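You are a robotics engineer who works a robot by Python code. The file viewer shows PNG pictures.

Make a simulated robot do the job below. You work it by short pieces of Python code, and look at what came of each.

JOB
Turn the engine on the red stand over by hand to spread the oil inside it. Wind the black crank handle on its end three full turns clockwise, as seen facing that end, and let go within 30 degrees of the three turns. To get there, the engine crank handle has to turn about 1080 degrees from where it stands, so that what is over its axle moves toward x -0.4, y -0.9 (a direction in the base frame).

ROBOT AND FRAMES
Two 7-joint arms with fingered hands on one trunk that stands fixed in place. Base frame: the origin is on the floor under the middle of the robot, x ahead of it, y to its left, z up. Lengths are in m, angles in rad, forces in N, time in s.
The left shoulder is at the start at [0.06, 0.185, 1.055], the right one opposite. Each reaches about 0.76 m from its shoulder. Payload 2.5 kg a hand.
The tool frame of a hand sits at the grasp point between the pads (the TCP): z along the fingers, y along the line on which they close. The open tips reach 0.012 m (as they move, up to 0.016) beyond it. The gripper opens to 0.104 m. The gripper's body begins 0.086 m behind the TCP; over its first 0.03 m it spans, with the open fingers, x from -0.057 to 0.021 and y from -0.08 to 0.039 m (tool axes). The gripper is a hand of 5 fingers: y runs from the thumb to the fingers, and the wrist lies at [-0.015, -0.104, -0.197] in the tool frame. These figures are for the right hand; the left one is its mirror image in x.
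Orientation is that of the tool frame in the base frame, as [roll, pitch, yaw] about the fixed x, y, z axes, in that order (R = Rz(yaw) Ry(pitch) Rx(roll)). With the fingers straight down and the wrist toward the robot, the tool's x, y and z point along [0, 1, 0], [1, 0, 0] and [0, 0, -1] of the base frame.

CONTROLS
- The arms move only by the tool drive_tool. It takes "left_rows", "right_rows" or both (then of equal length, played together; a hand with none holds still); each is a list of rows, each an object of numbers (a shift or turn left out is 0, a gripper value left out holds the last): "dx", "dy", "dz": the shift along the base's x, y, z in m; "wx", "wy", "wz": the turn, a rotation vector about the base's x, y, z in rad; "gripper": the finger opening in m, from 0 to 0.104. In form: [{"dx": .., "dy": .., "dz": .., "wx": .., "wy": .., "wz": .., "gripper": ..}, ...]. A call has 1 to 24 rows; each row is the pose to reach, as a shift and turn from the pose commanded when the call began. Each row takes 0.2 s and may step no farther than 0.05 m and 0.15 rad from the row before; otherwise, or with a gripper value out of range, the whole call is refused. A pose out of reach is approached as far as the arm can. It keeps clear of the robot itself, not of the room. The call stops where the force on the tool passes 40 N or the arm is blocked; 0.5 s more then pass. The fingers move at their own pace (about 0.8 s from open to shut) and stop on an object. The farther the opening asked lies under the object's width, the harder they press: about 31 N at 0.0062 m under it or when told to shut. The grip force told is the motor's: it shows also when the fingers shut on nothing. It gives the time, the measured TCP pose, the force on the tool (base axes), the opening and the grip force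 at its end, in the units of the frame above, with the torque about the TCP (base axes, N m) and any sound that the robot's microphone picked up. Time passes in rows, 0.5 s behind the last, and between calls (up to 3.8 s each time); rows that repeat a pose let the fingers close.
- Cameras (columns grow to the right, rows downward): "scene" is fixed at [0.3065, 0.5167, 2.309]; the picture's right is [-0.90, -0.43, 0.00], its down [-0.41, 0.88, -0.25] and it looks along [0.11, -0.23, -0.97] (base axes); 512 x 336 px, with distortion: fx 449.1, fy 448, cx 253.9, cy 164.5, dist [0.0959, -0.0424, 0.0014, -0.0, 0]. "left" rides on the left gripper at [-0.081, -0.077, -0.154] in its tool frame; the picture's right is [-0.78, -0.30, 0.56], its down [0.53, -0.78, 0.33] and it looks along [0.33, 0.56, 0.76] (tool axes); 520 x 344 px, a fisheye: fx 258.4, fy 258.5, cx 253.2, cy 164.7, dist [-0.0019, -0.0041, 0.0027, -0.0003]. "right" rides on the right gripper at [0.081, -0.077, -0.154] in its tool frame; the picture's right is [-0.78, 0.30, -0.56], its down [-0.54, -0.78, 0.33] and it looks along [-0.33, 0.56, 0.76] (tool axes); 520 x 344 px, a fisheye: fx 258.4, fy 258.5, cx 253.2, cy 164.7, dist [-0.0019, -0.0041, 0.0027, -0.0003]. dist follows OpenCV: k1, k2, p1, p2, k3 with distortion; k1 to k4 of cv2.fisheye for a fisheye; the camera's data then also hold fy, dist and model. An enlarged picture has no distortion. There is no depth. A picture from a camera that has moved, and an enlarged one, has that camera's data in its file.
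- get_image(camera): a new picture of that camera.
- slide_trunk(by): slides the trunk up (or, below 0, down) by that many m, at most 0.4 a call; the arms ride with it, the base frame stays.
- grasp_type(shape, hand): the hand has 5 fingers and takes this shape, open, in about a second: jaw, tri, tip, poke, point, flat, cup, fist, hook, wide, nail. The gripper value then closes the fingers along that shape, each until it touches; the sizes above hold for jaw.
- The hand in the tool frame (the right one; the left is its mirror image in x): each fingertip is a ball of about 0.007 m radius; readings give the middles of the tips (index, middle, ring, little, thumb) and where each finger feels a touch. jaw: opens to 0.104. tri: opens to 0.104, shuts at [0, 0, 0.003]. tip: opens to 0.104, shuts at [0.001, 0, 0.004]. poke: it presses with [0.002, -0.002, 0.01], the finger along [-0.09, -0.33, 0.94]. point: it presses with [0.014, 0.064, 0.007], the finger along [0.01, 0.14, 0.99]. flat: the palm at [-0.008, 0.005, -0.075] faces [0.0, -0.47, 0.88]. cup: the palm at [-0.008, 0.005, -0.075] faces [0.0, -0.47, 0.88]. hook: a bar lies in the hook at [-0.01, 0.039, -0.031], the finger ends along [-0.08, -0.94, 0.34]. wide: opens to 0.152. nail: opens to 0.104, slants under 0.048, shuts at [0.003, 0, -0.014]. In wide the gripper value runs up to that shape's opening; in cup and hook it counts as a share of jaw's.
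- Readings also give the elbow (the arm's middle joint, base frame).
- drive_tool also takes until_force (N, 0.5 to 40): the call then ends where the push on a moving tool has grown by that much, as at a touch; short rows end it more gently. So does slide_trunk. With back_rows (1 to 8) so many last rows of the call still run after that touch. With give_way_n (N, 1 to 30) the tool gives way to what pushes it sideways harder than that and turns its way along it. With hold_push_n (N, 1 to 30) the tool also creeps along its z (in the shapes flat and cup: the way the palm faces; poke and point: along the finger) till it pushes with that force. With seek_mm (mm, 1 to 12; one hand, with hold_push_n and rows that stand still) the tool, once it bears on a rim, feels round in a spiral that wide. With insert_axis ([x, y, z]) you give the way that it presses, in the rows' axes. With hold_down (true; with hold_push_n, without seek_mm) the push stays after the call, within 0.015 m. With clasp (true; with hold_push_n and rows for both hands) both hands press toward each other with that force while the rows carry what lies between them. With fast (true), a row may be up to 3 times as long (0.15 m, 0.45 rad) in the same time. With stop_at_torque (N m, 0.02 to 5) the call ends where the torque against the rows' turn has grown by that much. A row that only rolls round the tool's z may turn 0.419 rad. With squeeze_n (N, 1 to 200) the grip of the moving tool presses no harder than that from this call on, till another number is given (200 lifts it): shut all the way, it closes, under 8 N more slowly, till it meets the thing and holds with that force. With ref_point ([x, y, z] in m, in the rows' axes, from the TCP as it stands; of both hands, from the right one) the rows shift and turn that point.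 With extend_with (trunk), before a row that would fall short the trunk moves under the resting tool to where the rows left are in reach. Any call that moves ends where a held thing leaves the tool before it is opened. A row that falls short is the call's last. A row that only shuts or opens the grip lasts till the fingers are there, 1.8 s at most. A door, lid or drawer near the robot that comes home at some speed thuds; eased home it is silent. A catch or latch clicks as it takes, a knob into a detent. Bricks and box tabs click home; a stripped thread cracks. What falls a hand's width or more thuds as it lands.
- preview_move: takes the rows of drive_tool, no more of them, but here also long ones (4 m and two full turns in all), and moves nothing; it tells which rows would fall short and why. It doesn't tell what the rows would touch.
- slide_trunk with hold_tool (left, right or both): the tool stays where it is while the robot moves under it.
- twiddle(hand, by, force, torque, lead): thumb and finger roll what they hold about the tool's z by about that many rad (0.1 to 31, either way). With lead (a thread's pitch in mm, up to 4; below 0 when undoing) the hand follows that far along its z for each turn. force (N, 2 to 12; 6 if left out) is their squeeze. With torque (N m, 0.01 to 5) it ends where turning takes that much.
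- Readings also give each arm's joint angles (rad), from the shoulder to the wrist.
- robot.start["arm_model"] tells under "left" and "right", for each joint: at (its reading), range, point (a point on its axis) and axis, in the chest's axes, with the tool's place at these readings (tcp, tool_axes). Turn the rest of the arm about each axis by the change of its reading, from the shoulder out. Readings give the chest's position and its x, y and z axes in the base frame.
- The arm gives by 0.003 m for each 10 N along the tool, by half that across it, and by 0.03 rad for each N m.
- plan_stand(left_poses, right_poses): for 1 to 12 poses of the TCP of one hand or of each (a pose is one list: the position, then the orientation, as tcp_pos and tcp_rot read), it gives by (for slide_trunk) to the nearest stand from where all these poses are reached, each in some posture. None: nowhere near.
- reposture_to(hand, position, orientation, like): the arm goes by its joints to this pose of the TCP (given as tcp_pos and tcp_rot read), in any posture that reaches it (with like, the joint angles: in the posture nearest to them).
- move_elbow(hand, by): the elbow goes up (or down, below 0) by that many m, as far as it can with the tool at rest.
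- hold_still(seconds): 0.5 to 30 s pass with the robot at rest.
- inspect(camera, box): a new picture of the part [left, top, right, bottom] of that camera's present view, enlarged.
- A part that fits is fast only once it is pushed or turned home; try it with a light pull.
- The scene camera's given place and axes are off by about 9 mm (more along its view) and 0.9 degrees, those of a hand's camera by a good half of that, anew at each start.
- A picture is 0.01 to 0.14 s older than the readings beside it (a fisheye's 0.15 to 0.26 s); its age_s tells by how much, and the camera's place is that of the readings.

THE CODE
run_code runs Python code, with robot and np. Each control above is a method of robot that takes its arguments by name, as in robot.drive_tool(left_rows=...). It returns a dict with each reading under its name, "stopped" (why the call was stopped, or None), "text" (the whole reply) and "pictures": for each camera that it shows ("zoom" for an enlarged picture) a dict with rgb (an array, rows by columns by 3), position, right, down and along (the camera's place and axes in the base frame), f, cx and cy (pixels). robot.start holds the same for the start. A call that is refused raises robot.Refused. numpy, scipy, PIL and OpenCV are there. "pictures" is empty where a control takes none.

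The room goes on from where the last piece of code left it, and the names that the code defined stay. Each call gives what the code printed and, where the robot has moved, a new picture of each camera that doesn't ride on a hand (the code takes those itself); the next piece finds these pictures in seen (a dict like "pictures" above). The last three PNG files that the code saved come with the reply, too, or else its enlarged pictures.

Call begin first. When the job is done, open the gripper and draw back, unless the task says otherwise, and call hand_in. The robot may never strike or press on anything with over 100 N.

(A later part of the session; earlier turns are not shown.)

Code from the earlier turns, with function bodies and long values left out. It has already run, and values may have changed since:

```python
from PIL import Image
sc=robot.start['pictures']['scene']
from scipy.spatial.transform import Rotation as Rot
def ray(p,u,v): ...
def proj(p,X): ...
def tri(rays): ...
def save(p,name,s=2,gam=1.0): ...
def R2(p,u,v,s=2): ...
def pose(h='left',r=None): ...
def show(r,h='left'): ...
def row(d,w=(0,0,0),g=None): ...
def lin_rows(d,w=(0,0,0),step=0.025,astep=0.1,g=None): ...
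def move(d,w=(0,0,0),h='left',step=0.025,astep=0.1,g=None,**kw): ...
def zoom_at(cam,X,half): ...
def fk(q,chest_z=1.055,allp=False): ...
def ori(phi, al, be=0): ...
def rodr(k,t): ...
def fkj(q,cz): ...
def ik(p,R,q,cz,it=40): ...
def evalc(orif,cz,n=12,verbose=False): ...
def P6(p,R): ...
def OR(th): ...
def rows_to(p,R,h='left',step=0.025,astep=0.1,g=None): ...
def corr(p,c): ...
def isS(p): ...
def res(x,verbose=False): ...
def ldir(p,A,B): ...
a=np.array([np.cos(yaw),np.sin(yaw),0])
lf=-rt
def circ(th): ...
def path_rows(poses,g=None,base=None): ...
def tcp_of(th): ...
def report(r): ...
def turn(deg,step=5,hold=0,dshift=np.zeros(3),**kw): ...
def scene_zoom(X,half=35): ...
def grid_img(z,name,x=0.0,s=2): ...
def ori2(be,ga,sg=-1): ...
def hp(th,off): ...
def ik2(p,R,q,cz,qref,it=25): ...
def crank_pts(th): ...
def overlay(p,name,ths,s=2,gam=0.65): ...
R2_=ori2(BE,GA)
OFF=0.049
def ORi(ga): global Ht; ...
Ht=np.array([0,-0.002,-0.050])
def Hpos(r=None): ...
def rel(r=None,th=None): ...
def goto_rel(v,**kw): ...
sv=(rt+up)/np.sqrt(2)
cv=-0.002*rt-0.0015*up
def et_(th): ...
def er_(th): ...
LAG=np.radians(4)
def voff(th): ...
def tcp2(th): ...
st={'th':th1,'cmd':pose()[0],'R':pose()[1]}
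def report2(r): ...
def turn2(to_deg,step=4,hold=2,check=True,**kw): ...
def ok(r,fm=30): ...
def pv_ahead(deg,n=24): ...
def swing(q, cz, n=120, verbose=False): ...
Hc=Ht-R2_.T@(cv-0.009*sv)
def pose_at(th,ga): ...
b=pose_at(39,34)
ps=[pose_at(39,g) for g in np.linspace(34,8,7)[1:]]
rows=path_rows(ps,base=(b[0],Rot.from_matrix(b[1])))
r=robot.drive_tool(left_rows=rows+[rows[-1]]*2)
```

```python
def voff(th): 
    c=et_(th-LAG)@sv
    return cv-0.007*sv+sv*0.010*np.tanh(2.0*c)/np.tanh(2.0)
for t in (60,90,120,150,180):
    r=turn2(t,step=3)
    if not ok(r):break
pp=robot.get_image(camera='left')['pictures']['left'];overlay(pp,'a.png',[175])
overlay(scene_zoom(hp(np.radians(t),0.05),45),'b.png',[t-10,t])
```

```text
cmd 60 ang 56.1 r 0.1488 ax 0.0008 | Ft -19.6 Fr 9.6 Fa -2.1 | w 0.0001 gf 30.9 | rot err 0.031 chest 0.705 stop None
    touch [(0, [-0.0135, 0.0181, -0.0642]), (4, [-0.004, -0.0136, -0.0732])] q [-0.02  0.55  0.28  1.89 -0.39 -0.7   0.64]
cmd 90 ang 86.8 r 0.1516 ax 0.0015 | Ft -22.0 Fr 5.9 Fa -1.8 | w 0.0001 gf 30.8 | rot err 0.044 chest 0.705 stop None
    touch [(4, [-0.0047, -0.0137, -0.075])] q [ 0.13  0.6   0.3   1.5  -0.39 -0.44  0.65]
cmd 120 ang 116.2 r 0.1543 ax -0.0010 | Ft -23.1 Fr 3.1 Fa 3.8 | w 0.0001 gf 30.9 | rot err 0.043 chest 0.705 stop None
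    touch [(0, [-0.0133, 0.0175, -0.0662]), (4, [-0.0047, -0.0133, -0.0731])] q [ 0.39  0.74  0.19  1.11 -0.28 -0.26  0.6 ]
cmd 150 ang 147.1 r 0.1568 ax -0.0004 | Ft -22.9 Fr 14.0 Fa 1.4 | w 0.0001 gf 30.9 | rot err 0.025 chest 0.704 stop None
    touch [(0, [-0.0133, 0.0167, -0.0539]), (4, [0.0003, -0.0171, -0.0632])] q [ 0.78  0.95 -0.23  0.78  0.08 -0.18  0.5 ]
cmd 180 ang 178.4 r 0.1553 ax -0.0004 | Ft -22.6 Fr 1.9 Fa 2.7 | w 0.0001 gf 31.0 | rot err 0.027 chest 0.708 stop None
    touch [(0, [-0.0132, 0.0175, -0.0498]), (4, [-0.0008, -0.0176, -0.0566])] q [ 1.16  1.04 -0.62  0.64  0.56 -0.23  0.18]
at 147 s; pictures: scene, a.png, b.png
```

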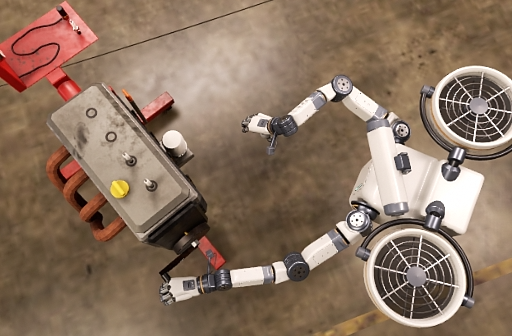

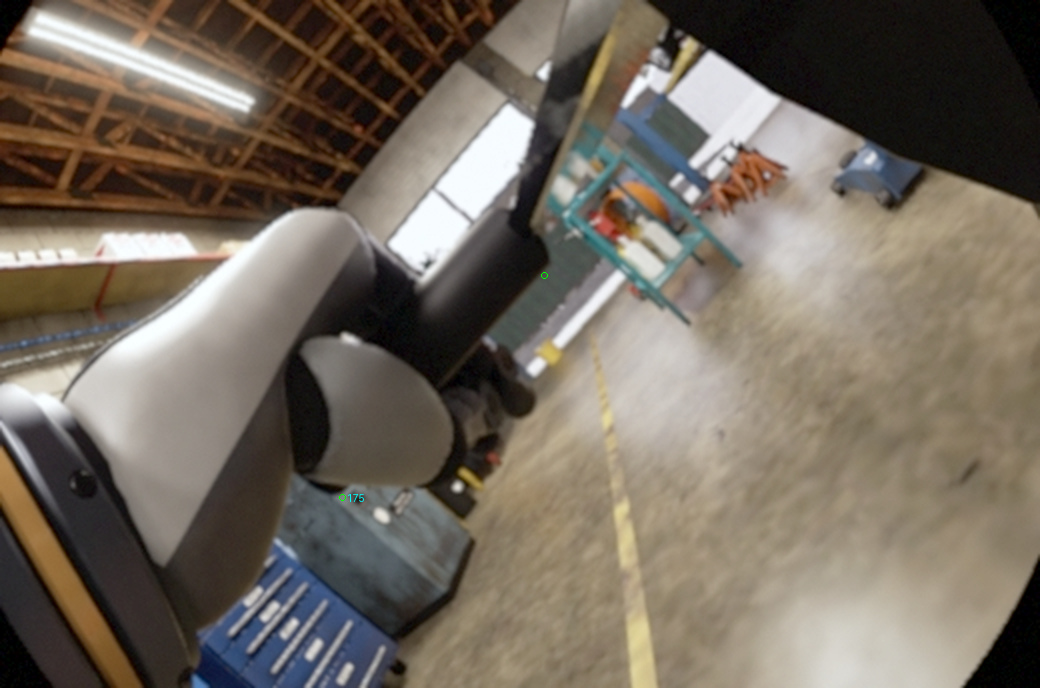

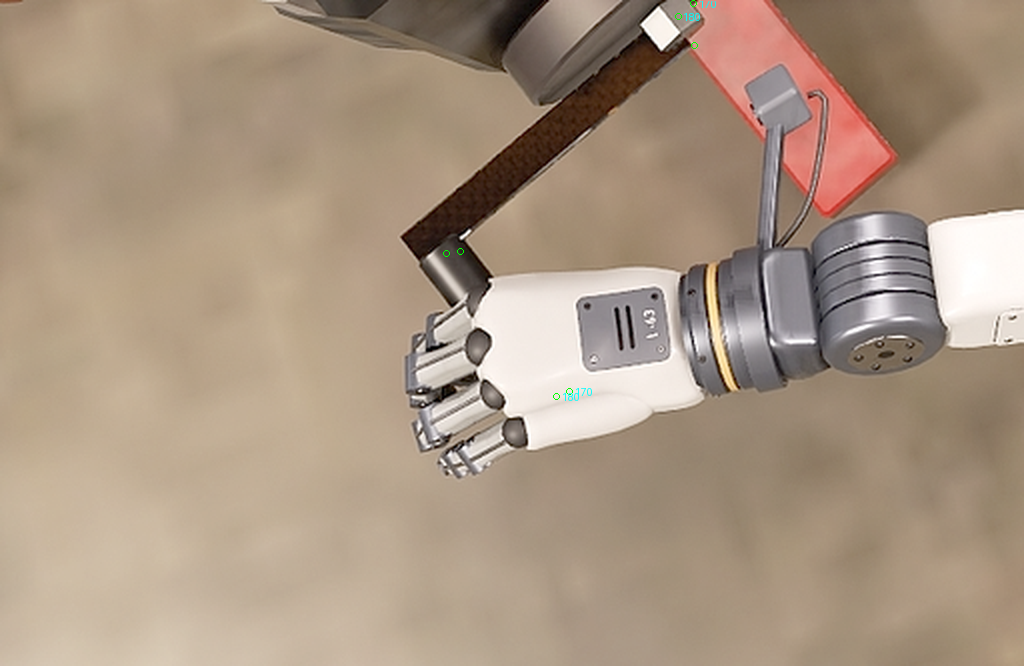

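```python
for t in (210,240,270,300,330,360):
    r=turn2(t,step=3)
    if not ok(r,32):break
    if t==270: overlay(scene_zoom(hp(np.radians(t),0.05),45),'c.png',[t-5])
pp=robot.get_image(camera='left')['pictures']['left'];overlay(pp,'a.png',[t-5])
overlay(scene_zoom(hp(np.radians(t),0.05),45),'b.png',[t-10,t])
```

```text
cmd 210 ang 207.8 r 0.1513 ax -0.0012 | Ft -23.5 Fr -8.9 Fa 2.0 | w 0.0001 gf 31.2 | rot err 0.029 chest 0.708 stop None
    touch [(0, [-0.0121, 0.0157, -0.0447]), (4, [0.0002, -0.0165, -0.0542])] q [ 1.26  1.11 -0.62  0.86  0.54 -0.46  0.2 ]
cmd 240 ang 237.0 r 0.1505 ax -0.0013 | Ft -22.8 Fr -12.9 Fa 3.2 | w 0.0001 gf 31.2 | rot err 0.025 chest 0.708 stop None
    touch [(0, [-0.0117, 0.0167, -0.0418]), (4, [-0.0001, -0.0176, -0.0507])] q [ 1.26  1.2  -0.58  1.19  0.48 -0.76  0.34]
cmd 270 ang 267.5 r 0.1507 ax -0.0028 | Ft -21.6 Fr -14.4 Fa 5.7 | w 0.0001 gf 30.9 | rot err 0.021 chest 0.708 stop None
    touch [(0, [-0.0121, 0.0157, -0.0424]), (4, [-0.0008, -0.0137, -0.0431])] q [ 1.21  1.3  -0.55  1.57  0.44 -1.04  0.52]
cmd 300 ang 295.9 r 0.1549 ax -0.0036 | Ft -21.2 Fr -13.9 Fa 3.4 | w 0.0001 gf 31.1 | rot err 0.031 chest 0.708 stop None
    touch [(0, [-0.0118, 0.0168, -0.0403]), (4, [-0.0011, -0.0147, -0.0436])] q [ 1.1   1.4  -0.54  1.91  0.41 -1.24  0.76]
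cmd 330 ang 322.9 r 0.1619 ax -0.0045 | Ft -20.5 Fr -0.7 Fa 3.9 | w 0.0001 gf 31.2 | rot err 0.036 chest 0.708 stop None
    touch [(0, [-0.0126, 0.0175, -0.0432]), (4, [0.0011, -0.0157, -0.0518])] q [ 0.94  1.52 -0.6   2.18  0.31 -1.34  1.06]
cmd 360 ang 351.2 r 0.1531 ax -0.0019 | Ft -18.7 Fr -4.6 Fa 0.1 | w 0.0001 gf 31.3 | rot err 0.028 chest 0.708 stop None
    touch [(0, [-0.0125, 0.0186, -0.0559]), (4, [-0.0002, -0.0143, -0.0646])] q [ 0.76  1.57 -0.74  2.29  0.08 -1.36  1.35]
at 162 s; pictures: scene, c.png, a.png, b.png
```

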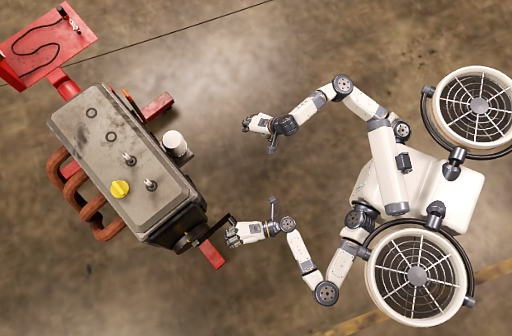

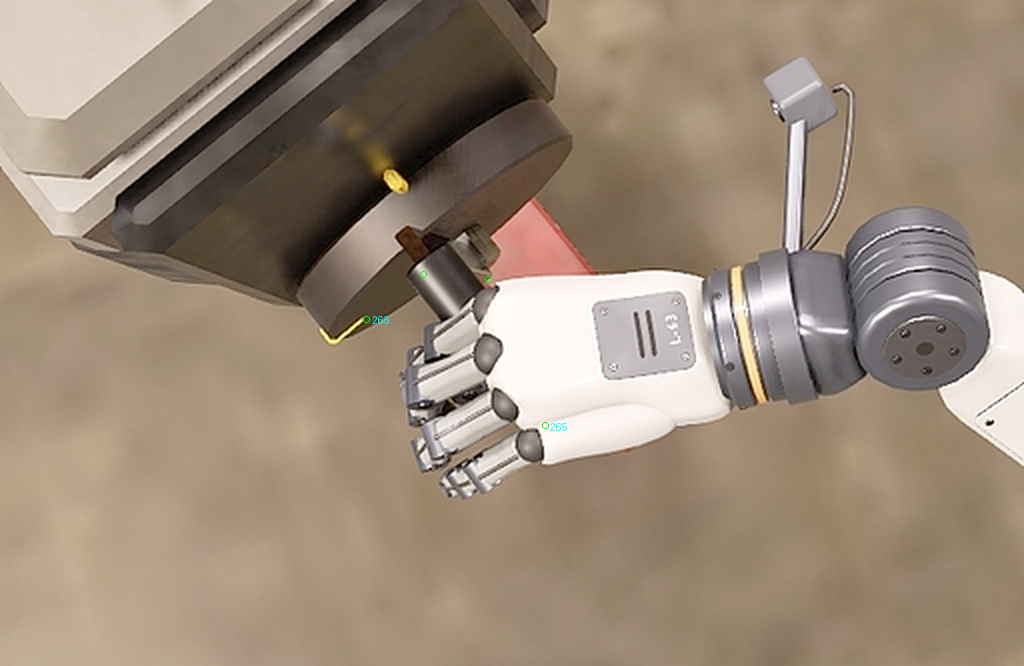

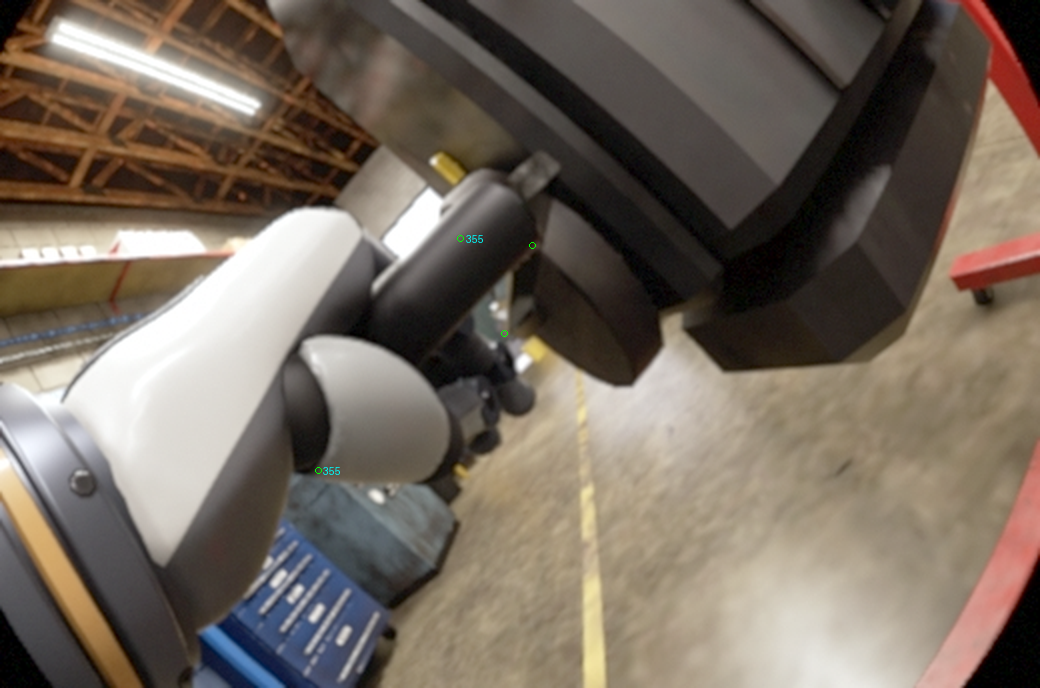

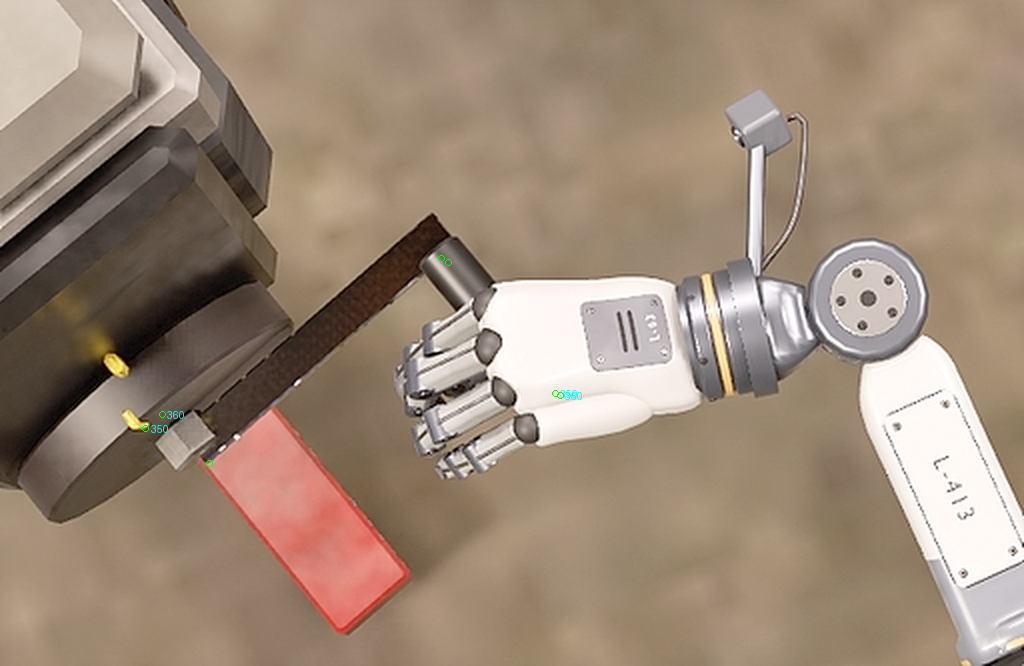

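```python
r=turn2(353,step=2,check=False)
r=robot.move_elbow(hand='left',by=-0.22);show(r)
rc_t=np.array([0,30,60,90,120,150,180,210,240,270,300,330,360]);rc_v=np.array([0,0,2,1.5,1,2.5,0.5,-2,-3,-3,-3,-1,0])*1e-3
def tcp2(th): return hp(th,OFF)+voff(th)+er_(th)*np.interp(np.degrees(th)%360,rc_t,rc_v)-R2_@Ht
pv_ahead(180)
if r['left_joint angles'][1]<1.1:
    for t in (390,435,480,510,540):
        r=turn2(t,step=3)
        if not ok(r,32):break
```

```text
cmd 353 ang 350.3 r 0.1525 ax -0.0029 | Ft 8.3 Fr -4.5 Fa -5.3 | w 0.0001 gf 30.8 | rot err 0.018 chest 0.708 stop None
    touch [(0, [-0.0132, 0.0185, -0.0546]), (4, [0.0004, -0.0153, -0.0635])] q [ 0.77  1.57 -0.74  2.3   0.08 -1.35  1.32]
t 166.6 stop None pos [0.4698, 0.4174, 0.6644] rot [2.276, -0.219, 2.199] F [4.1, -2.3, -5.1] T [0.18, -0.21, 0.33] w 0.0001 gf 31.2
   q [0.286, 0.658, 0.22, 2.292, -0.131, -1.356, 0.361] elbow [0.1362, 0.3537, 0.5126] chest [-0.0002, -0.0004, 0.7088]
every row is in reach
cmd 390 ang 380.3 r 0.1496 ax -0.0035 | Ft -19.2 Fr 9.3 Fa -3.6 | w 0.0001 gf 30.7 | rot err 0.037 chest 0.708 stop None
    touch [(0, [-0.0143, 0.0187, -0.0634]), (4, [-0.0035, -0.0131, -0.0738])] q [ 0.02  0.52  0.28  2.2  -0.28 -1.    0.47]
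cmd 435 ang 430.4 r 0.1475 ax -0.0005 | Ft -21.2 Fr 15.6 Fa -4.5 | w 0.0001 gf 31.2 | rot err 0.058 chest 0.708 stop None
    touch [(4, [-0.0046, -0.0141, -0.0753])] q [ 0.05  0.49  0.34  1.7  -0.41 -0.5   0.58]
cmd 480 ang 476.5 r 0.1550 ax -0.0004 | Ft -22.8 Fr 7.1 Fa -0.5 | w 0.0001 gf 30.7 | rot err 0.048 chest 0.708 stop None
    touch [(4, [-0.0035, -0.015, -0.0744])] q [ 0.4   0.71  0.23  1.09 -0.29 -0.22  0.56]
cmd 510 ang 507.0 r 0.1589 ax -0.0013 | Ft -22.9 Fr 13.1 Fa 1.8 | w 0.0001 gf 30.9 | rot err 0.026 chest 0.710 stop None
    touch [(0, [-0.0131, 0.0167, -0.0551]), (4, [-0.001, -0.0173, -0.0639])] q [ 0.78  0.93 -0.21  0.75  0.07 -0.16  0.48]
cmd 540 ang 538.7 r 0.1553 ax -0.0015 | Ft -22.3 Fr 7.7 Fa 3.2 | w 0.0001 gf 31.7 | rot err 0.020 chest 0.710 stop None
    touch [(0, [-0.0129, 0.0171, -0.05]), (4, [-0.0004, -0.0174, -0.0559])] q [ 1.17  1.05 -0.64  0.65  0.55 -0.24  0.21]
at 182 s; pictures: scene
```

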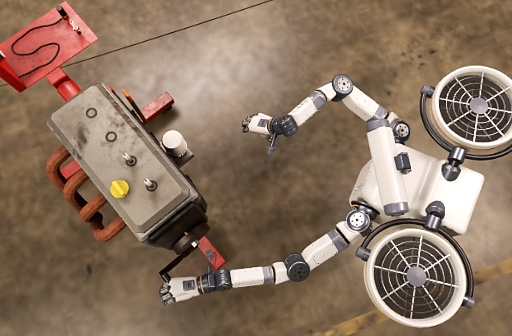

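```python
for t in (570,600,630,660,690,715):
    r=turn2(t,step=3)
    if not ok(r,32):break
overlay(scene_zoom(hp(np.radians(t),0.05),45),'b.png',[t-10,t])
if ok(r,32):
    r=turn2(708,step=2,check=False)
    r=robot.move_elbow(hand='left',by=0.51-r['left_elbow'][2]);show(r)
    pv_ahead(180)
```

```text
cmd 570 ang 567.3 r 0.1524 ax -0.0022 | Ft -24.4 Fr -2.9 Fa 2.7 | w 0.0001 gf 31.2 | rot err 0.025 chest 0.712 stop None
    touch [(0, [-0.0124, 0.0157, -0.0438]), (4, [-0.0002, -0.0162, -0.0533])] q [ 1.26  1.13 -0.66  0.87  0.53 -0.46  0.24]
cmd 600 ang 597.7 r 0.1509 ax -0.0026 | Ft -23.3 Fr -1.5 Fa 6.9 | w 0.0001 gf 30.7 | rot err 0.022 chest 0.702 stop None
    touch [(0, [-0.0117, 0.0154, -0.0411]), (4, [-0.0007, -0.0132, -0.0442])] q [ 1.38  1.24 -0.75  1.19  0.52 -0.76  0.39]
cmd 630 ang 626.9 r 0.1505 ax -0.0043 | Ft -22.3 Fr -7.9 Fa 5.1 | w 0.0001 gf 31.3 | rot err 0.024 chest 0.702 stop None
    touch [(0, [-0.0119, 0.0157, -0.0432]), (4, [-0.0012, -0.0141, -0.043])] q [ 1.35  1.33 -0.72  1.56  0.48 -1.02  0.56]
cmd 660 ang 656.0 r 0.1529 ax -0.0057 | Ft -21.2 Fr -7.2 Fa 4.2 | w 0.0001 gf 31.5 | rot err 0.030 chest 0.702 stop None
    touch [(0, [-0.0126, 0.0172, -0.0422]), (4, [0.0006, -0.013, -0.0438])] q [ 1.27  1.43 -0.72  1.9   0.44 -1.24  0.78]
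cmd 690 ang 682.7 r 0.1604 ax -0.0063 | Ft -20.0 Fr 1.0 Fa 0.0 | w 0.0001 gf 30.9 | rot err 0.037 chest 0.703 stop None
    touch [(0, [-0.0121, 0.0174, -0.0439]), (4, [0.0015, -0.0157, -0.0529])] q [ 1.14  1.53 -0.78  2.18  0.33 -1.34  1.05]
cmd 715 ang 706.6 r 0.1551 ax -0.0033 | Ft -18.4 Fr -0.1 Fa -1.3 | w 0.0001 gf 30.3 | rot err 0.029 chest 0.703 stop None
    touch [(0, [-0.0131, 0.0189, -0.055]), (4, [0.0015, -0.0148, -0.0626])] q [ 0.99  1.57 -0.9   2.29  0.14 -1.36  1.29]
cmd 708 ang 705.6 r 0.1537 ax -0.0036 | Ft 11.4 Fr 1.2 Fa -8.7 | w 0.0001 gf 30.6 | rot err 0.021 chest 0.702 stop None
    touch [(0, [-0.0122, 0.0184, -0.0543]), (4, [-0.0002, -0.0157, -0.0635])] q [ 1.    1.57 -0.89  2.29  0.14 -1.35  1.27]
t 200.6 stop None pos [0.472, 0.4196, 0.6787] rot [2.264, -0.22, 2.197] F [1.4, -8.1, -8.2] T [0.52, -0.56, 0.43] w 0.0001 gf 31.1
   q [0.365, 0.663, 0.216, 2.281, -0.101, -1.391, 0.312] elbow [0.1531, 0.3551, 0.5134] chest [-0.0001, -0.0001, 0.7033]
every row is in reach
at 201 s; pictures: scene, b.png
```

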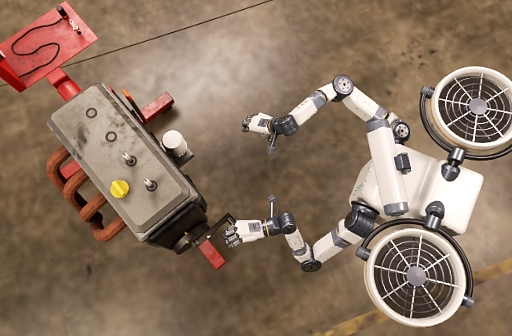

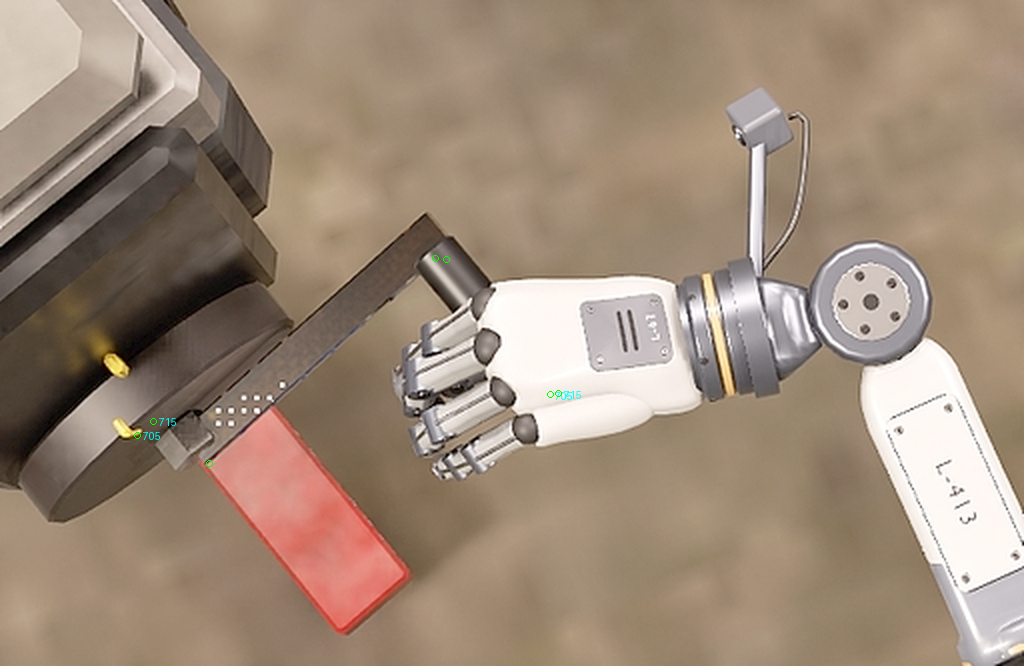

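```python
def tcp2(th): return hp(th,OFF-0.002)+voff(th)+er_(th)*np.interp(np.degrees(th)%360,rc_t,rc_v)-R2_@Ht
for t in (750,795,840,870,900,945,990,1035,1075):
    r=turn2(t,step=3)
    if not ok(r,33):break
overlay(scene_zoom(hp(np.radians(t),0.05),45),'b.png',[1060,1070,1080])
```

```text
cmd 750 ang 739.5 r 0.1479 ax 0.0000 | Ft -19.3 Fr 10.6 Fa -3.9 | w 0.0001 gf 30.5 | rot err 0.040 chest 0.703 stop None
    touch [(0, [-0.0138, 0.0186, -0.0633]), (4, [-0.0041, -0.0135, -0.0738])] q [ 0.04  0.51  0.29  2.2  -0.27 -1.01  0.43]
cmd 795 ang 789.7 r 0.1473 ax -0.0003 | Ft -23.1 Fr 20.2 Fa -4.0 | w 0.0001 gf 30.7 | rot err 0.072 chest 0.702 stop None
    touch [(4, [-0.0046, -0.0147, -0.0756])] q [ 0.06  0.48  0.35  1.71 -0.41 -0.51  0.55]
cmd 840 ang 836.9 r 0.1547 ax 0.0003 | Ft -23.0 Fr 15.5 Fa 0.9 | w 0.0001 gf 30.9 | rot err 0.047 chest 0.702 stop None
    touch [(0, [-0.0138, 0.0181, -0.0657]), (4, [-0.0037, -0.0152, -0.0733])] q [ 0.41  0.71  0.23  1.11 -0.22 -0.25  0.5 ]
cmd 870 ang 868.6 r 0.1573 ax 0.0008 | Ft -22.4 Fr 14.7 Fa 1.9 | w 0.0001 gf 31.1 | rot err 0.028 chest 0.702 stop None
    touch [(0, [-0.0129, 0.0174, -0.0555]), (4, [0.0001, -0.0175, -0.0636])] q [ 0.8   0.93 -0.2   0.75  0.16 -0.18  0.38]
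cmd 900 ang 898.7 r 0.1558 ax 0.0002 | Ft -22.6 Fr 5.6 Fa 3.2 | w 0.0001 gf 31.0 | rot err 0.022 chest 0.708 stop None
    touch [(0, [-0.012, 0.0175, -0.0499]), (4, [0.0003, -0.017, -0.0567])] q [ 1.15  1.02 -0.54  0.64  0.56 -0.25  0.11]
cmd 945 ang 942.7 r 0.1501 ax -0.0008 | Ft -22.8 Fr -2.4 Fa 3.4 | w 0.0001 gf 31.3 | rot err 0.021 chest 0.708 stop None
    touch [(0, [-0.0122, 0.0164, -0.0436]), (4, [-0.0012, -0.0136, -0.0441])] q [ 1.24  1.12 -0.51  1.01  0.48 -0.64  0.21]
cmd 990 ang 987.0 r 0.1512 ax -0.0008 | Ft -22.7 Fr -11.1 Fa 2.5 | w 0.0001 gf 31.5 | rot err 0.025 chest 0.708 stop None
    touch [(0, [-0.0121, 0.0169, -0.0433]), (4, [-0.0009, -0.0143, -0.0432])] q [ 1.14  1.26 -0.45  1.56  0.43 -1.05  0.48]
cmd 1035 ang 1029.7 r 0.1586 ax -0.0035 | Ft -21.0 Fr -5.4 Fa 2.4 | w 0.0001 gf 30.8 | rot err 0.033 chest 0.709 stop None
    touch [(0, [-0.0125, 0.0167, -0.042]), (4, [-0.0003, -0.0138, -0.0437])] q [ 0.92  1.43 -0.43  2.05  0.36 -1.31  0.87]
cmd 1075 ang 1065.9 r 0.1526 ax 0.0000 | Ft -18.7 Fr -1.5 Fa -2.1 | w 0.0001 gf 31.4 | rot err 0.029 chest 0.710 stop None
    touch [(0, [-0.0133, 0.0192, -0.0558]), (4, [0.0003, -0.0146, -0.0657])] q [ 0.65  1.55 -0.58  2.28  0.12 -1.35  1.29]
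at 230 s; pictures: scene, b.png
```

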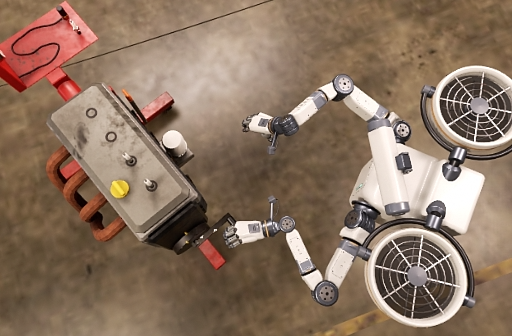

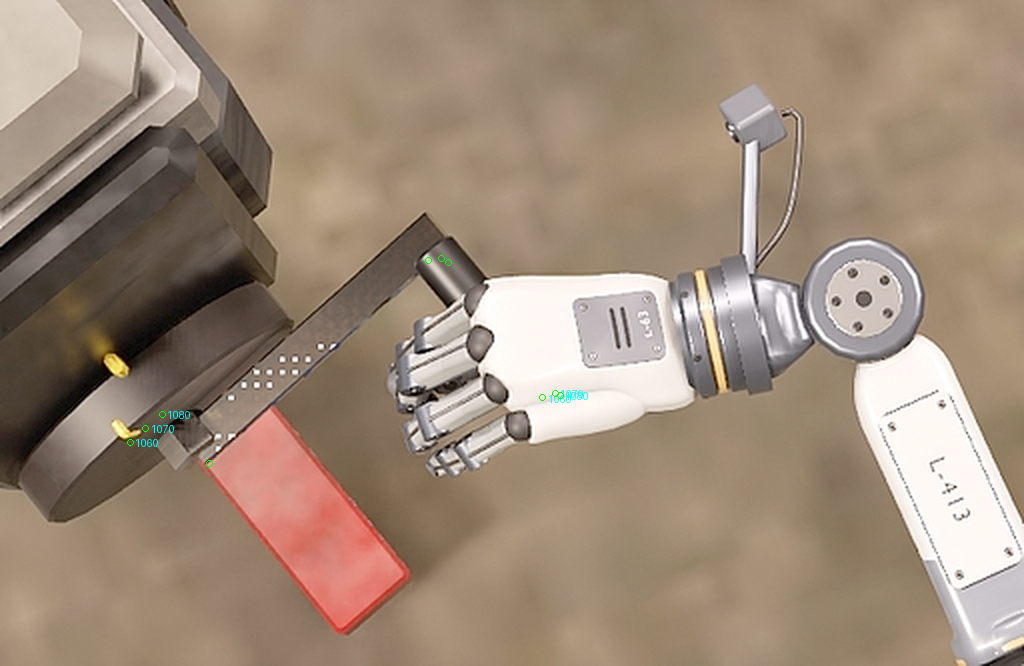

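```python
r=turn2(1090,step=2)
r=turn2(1084,step=2,check=False)
zs2=robot.inspect(camera='scene',box=[170,195,260,265])['pictures']['zoom'];overlay(zs2,'b.png',[1070,1080,1090])
```

```text
cmd 1090 ang 1080.6 r 0.1498 ax 0.0004 | Ft -18.4 Fr -2.7 Fa -1.5 | w 0.0001 gf 31.8 | rot err 0.024 chest 0.710 stop None
    touch [(0, [-0.0132, 0.0198, -0.0621]), (4, [-0.0029, -0.0124, -0.0705])] q [ 0.56  1.55 -0.65  2.28 -0.02 -1.34  1.42]
cmd 1084 ang 1079.9 r 0.1507 ax -0.0005 | Ft 3.0 Fr -4.2 Fa -1.5 | w 0.0001 gf 31.5 | rot err 0.008 chest 0.709 stop None
    touch [(0, [-0.0131, 0.0188, -0.0602]), (4, [-0.0029, -0.014, -0.0698])] q [ 0.57  1.55 -0.64  2.28 -0.   -1.35  1.39]
at 233 s; pictures: scene, b.png
```

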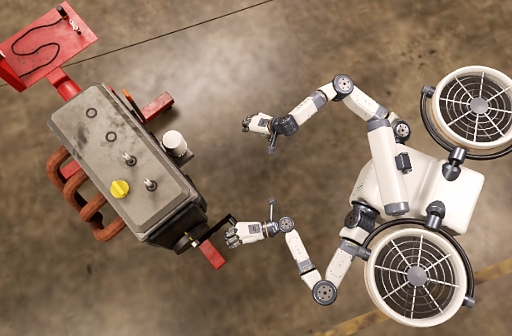

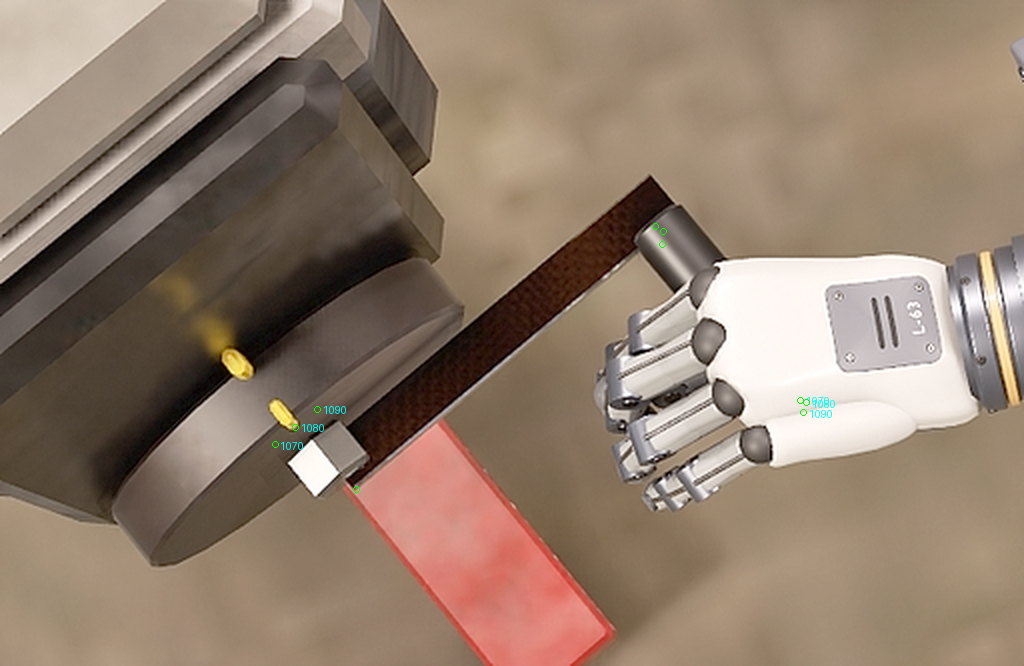

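```python
r=robot.drive_tool(left_rows=[row([0,0,0],g=g) for g in (0.015,0.03,0.035,0.035)]);show(r);print(r['left_fingertips'],r.get('left_touch'))
Hx=np.array([0,-0.002,-0.048])
ps=[(hp(0,0.055)-R2_@Hx,R2_),(hp(0,0.062)-R2_@Hx,R2_)]
r=robot.drive_tool(left_rows=path_rows(ps,g=0.04)+path_rows(ps[-1:],g=0.055)*2);show(r);print(r.get('left_touch'))
psA=[(hp(0,0.062)-ORi(np.radians(g))@Hx,ORi(np.radians(g))) for g in np.linspace(8,38,6)[1:]]
Rz=psA[-1][1];zd=Rz[:,2]-a*(Rz[:,2]@a);zd/=np.linalg.norm(zd)
psA+=[(psA[4][0]-zd*s_,Rz) for s_ in (0.02,0.04,0.06,0.08,0.10)]
print(robot.preview_move(left_rows=path_rows(psA))['text'])
psB=[(hp(0,0.062+s_)-R2_@Hx,R2_) for s_ in (0.02,0.04,0.06,0.08)]
print(robot.preview_move(left_rows=path_rows(psB))['text'])
```

```text
t 236.2 stop None pos [0.4699, 0.4164, 0.6417] rot [2.277, -0.21, 2.185] F [0.6, 0.2, 0.0] T [0.0, -0.01, 0.0] w 0.0351 gf 0.0
   q [0.571, 1.546, -0.639, 2.29, -0.009, -1.358, 1.386] elbow [0.0852, 0.4566, 0.6969] chest [-0.0008, -0.0, 0.7086]
[[-0.0061, 0.0244, 0.0036], [0.011, 0.0234, 0.0045], [0.0282, 0.0247, -0.0002], [0.0433, 0.0264, -0.0117], [-0.0008, -0.0246, 0.0032]] None
t 237.4 stop None pos [0.4557, 0.4145, 0.6389] rot [2.302, -0.223, 2.186] F [0.5, -0.9, 0.2] T [-0.02, -0.02, 0.02] w 0.0541 gf 0.0
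   q [0.564, 1.607, -0.644, 2.349, 0.035, -1.389, 1.412] elbow [0.077, 0.4557, 0.7145] chest [-0.0008, -0.0, 0.7086]
None
every row is in reach
left fingertips at the last pose, as now bent (base frame): [[0.461, 0.379, 0.741], [0.452, 0.394, 0.741], [0.441, 0.407, 0.743], [0.43, 0.418, 0.754], [0.405, 0.348, 0.715]]
left hand would fall short: row 4 (row 4: joint 4 at its end (1 is at the shoulder); short by 0.018 m and 0.0 rad; the last pose is in reach with the trunk moved by -0.05 m; with extend_with the robot looks for a place from which the rows are in reach)
left fingertips at the last pose, as now bent (base frame): [[0.406, 0.451, 0.671], [0.397, 0.465, 0.676], [0.385, 0.476, 0.682], [0.372, 0.482, 0.695], [0.359, 0.439, 0.623]]
at 237 s; pictures: scene
```

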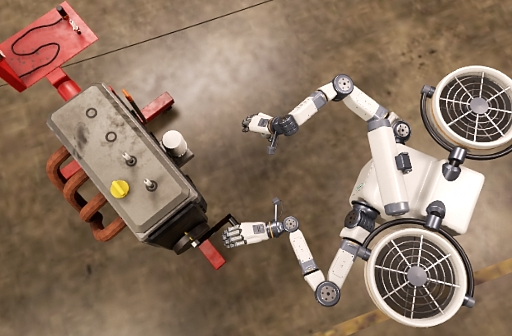

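```python
r=robot.drive_tool(left_rows=path_rows(psA,g=0.055),until_force=8);show(r);print(r.get('left_touch'))
if r['stopped'] is None:
    rows=lin_rows(-0.09*a+0.07*lf+[0,0,0.03],step=0.02)
    pv=robot.preview_move(left_rows=rows);print(pv['text'])
    if 'every row' in pv['text']:
        r=robot.drive_tool(left_rows=rows+[dict(rows[-1],gripper=0.104)]*3);show(r)
        r=robot.slide_trunk(by=0.15);show(r)
r=robot.hold_still(seconds=2)
zs3=robot.inspect(camera='scene',box=[170,195,260,265])['pictures']['zoom'];overlay(zs3,'b.png',[1070,1080,1090])
s1=robot.get_image(camera='scene')['pictures']['scene']
Image.fromarray(np.concatenate([sc['rgb'][:300,:270],s1['rgb'][:300,:270]],1)).resize((1080,600),Image.LANCZOS).save('a.png')
pp=robot.get_image(camera='left')['pictures']['left'];overlay(pp,'c.png',[1080])
```

```text
t 243.0 stop None pos [0.4302, 0.3653, 0.7316] rot [2.743, 0.052, 2.15] F [0.3, 0.8, -0.5] T [0.01, -0.01, 0.02] w 0.0542 gf 0.0
   q [1.187, 1.222, -0.384, 2.152, 0.815, -1.911, 0.953] elbow [0.1576, 0.4358, 0.6891] chest [-0.0008, -0.0, 0.7086]
None
every row is in reach
left fingertips at the last pose, as now bent (base frame): [[0.409, 0.481, 0.771], [0.4, 0.495, 0.771], [0.389, 0.509, 0.773], [0.378, 0.52, 0.784], [0.353, 0.449, 0.745]]
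t 249.7 stop None pos [0.3772, 0.4651, 0.7601] rot [2.74, 0.051, 2.148] F [-0.1, -0.1, 0.4] T [0.02, 0.01, 0.0] w 0.0949 gf 0.0
   q [1.162, 1.796, -0.442, 1.984, 1.232, -1.433, 0.785] elbow [0.0209, 0.4505, 0.7463] chest [-0.0008, -0.0, 0.708]
t 252.2 stop None pos [0.3756, 0.4656, 0.9107] rot [2.74, 0.051, 2.148] F [1.0, -0.2, -0.1] T [0.01, 0.02, 0.03] w 0.0949 gf 0.0
   q [1.166, 1.801, -0.449, 1.988, 1.234, -1.426, 0.785] elbow [0.0181, 0.4507, 0.8952] chest [-0.0011, 0.0, 0.858]
at 255 s; pictures: scene, b.png, a.png, c.png
```

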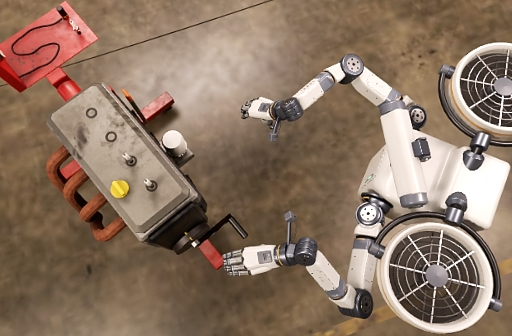

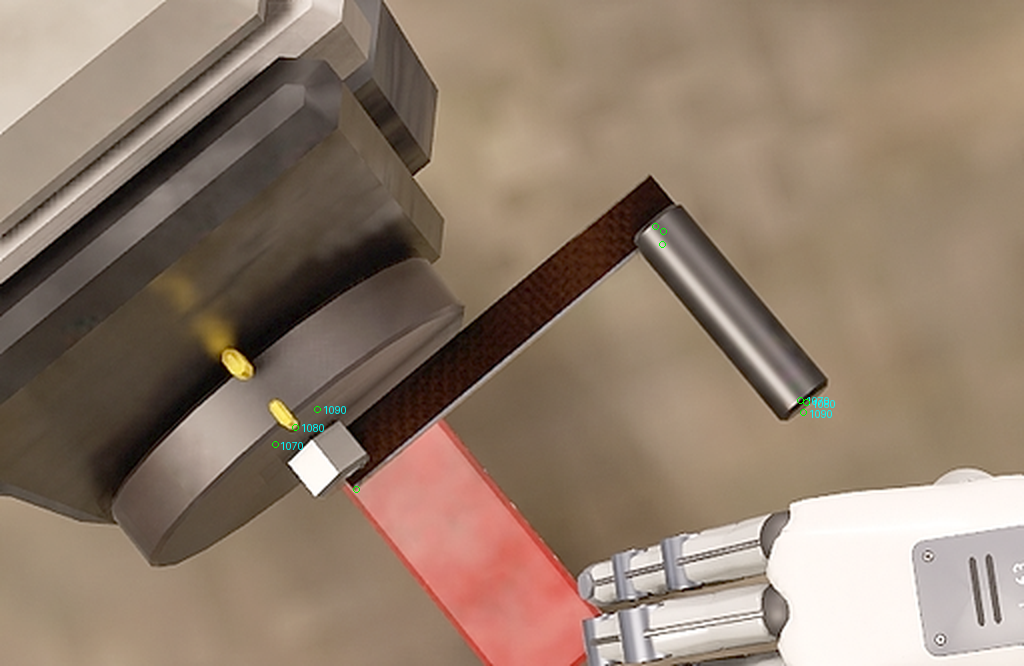

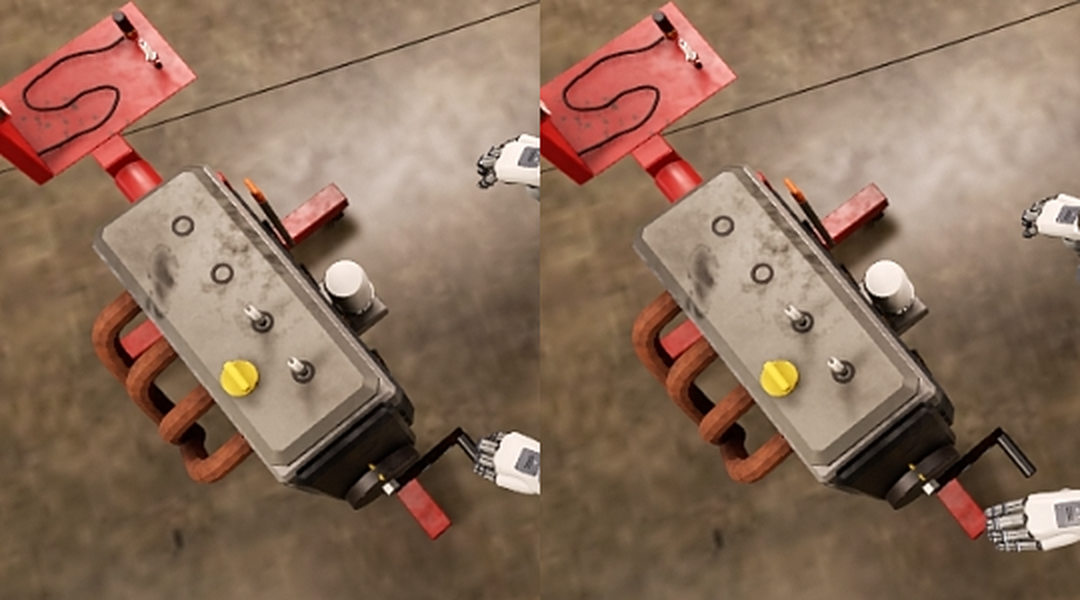

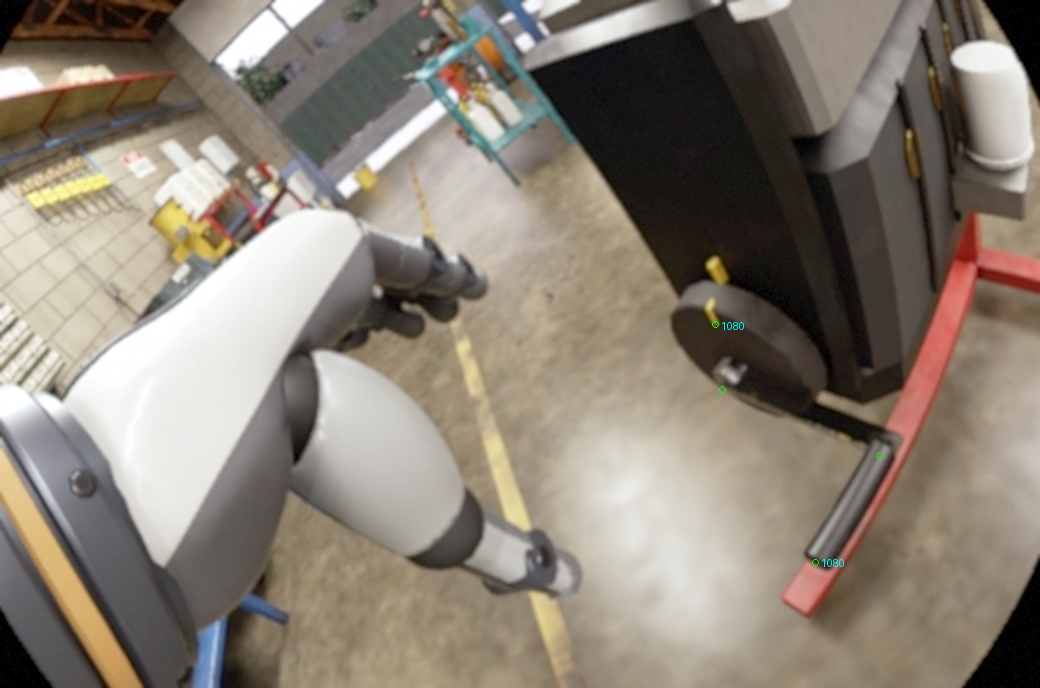

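Request:
hand_in()

```text
Handed in.
```

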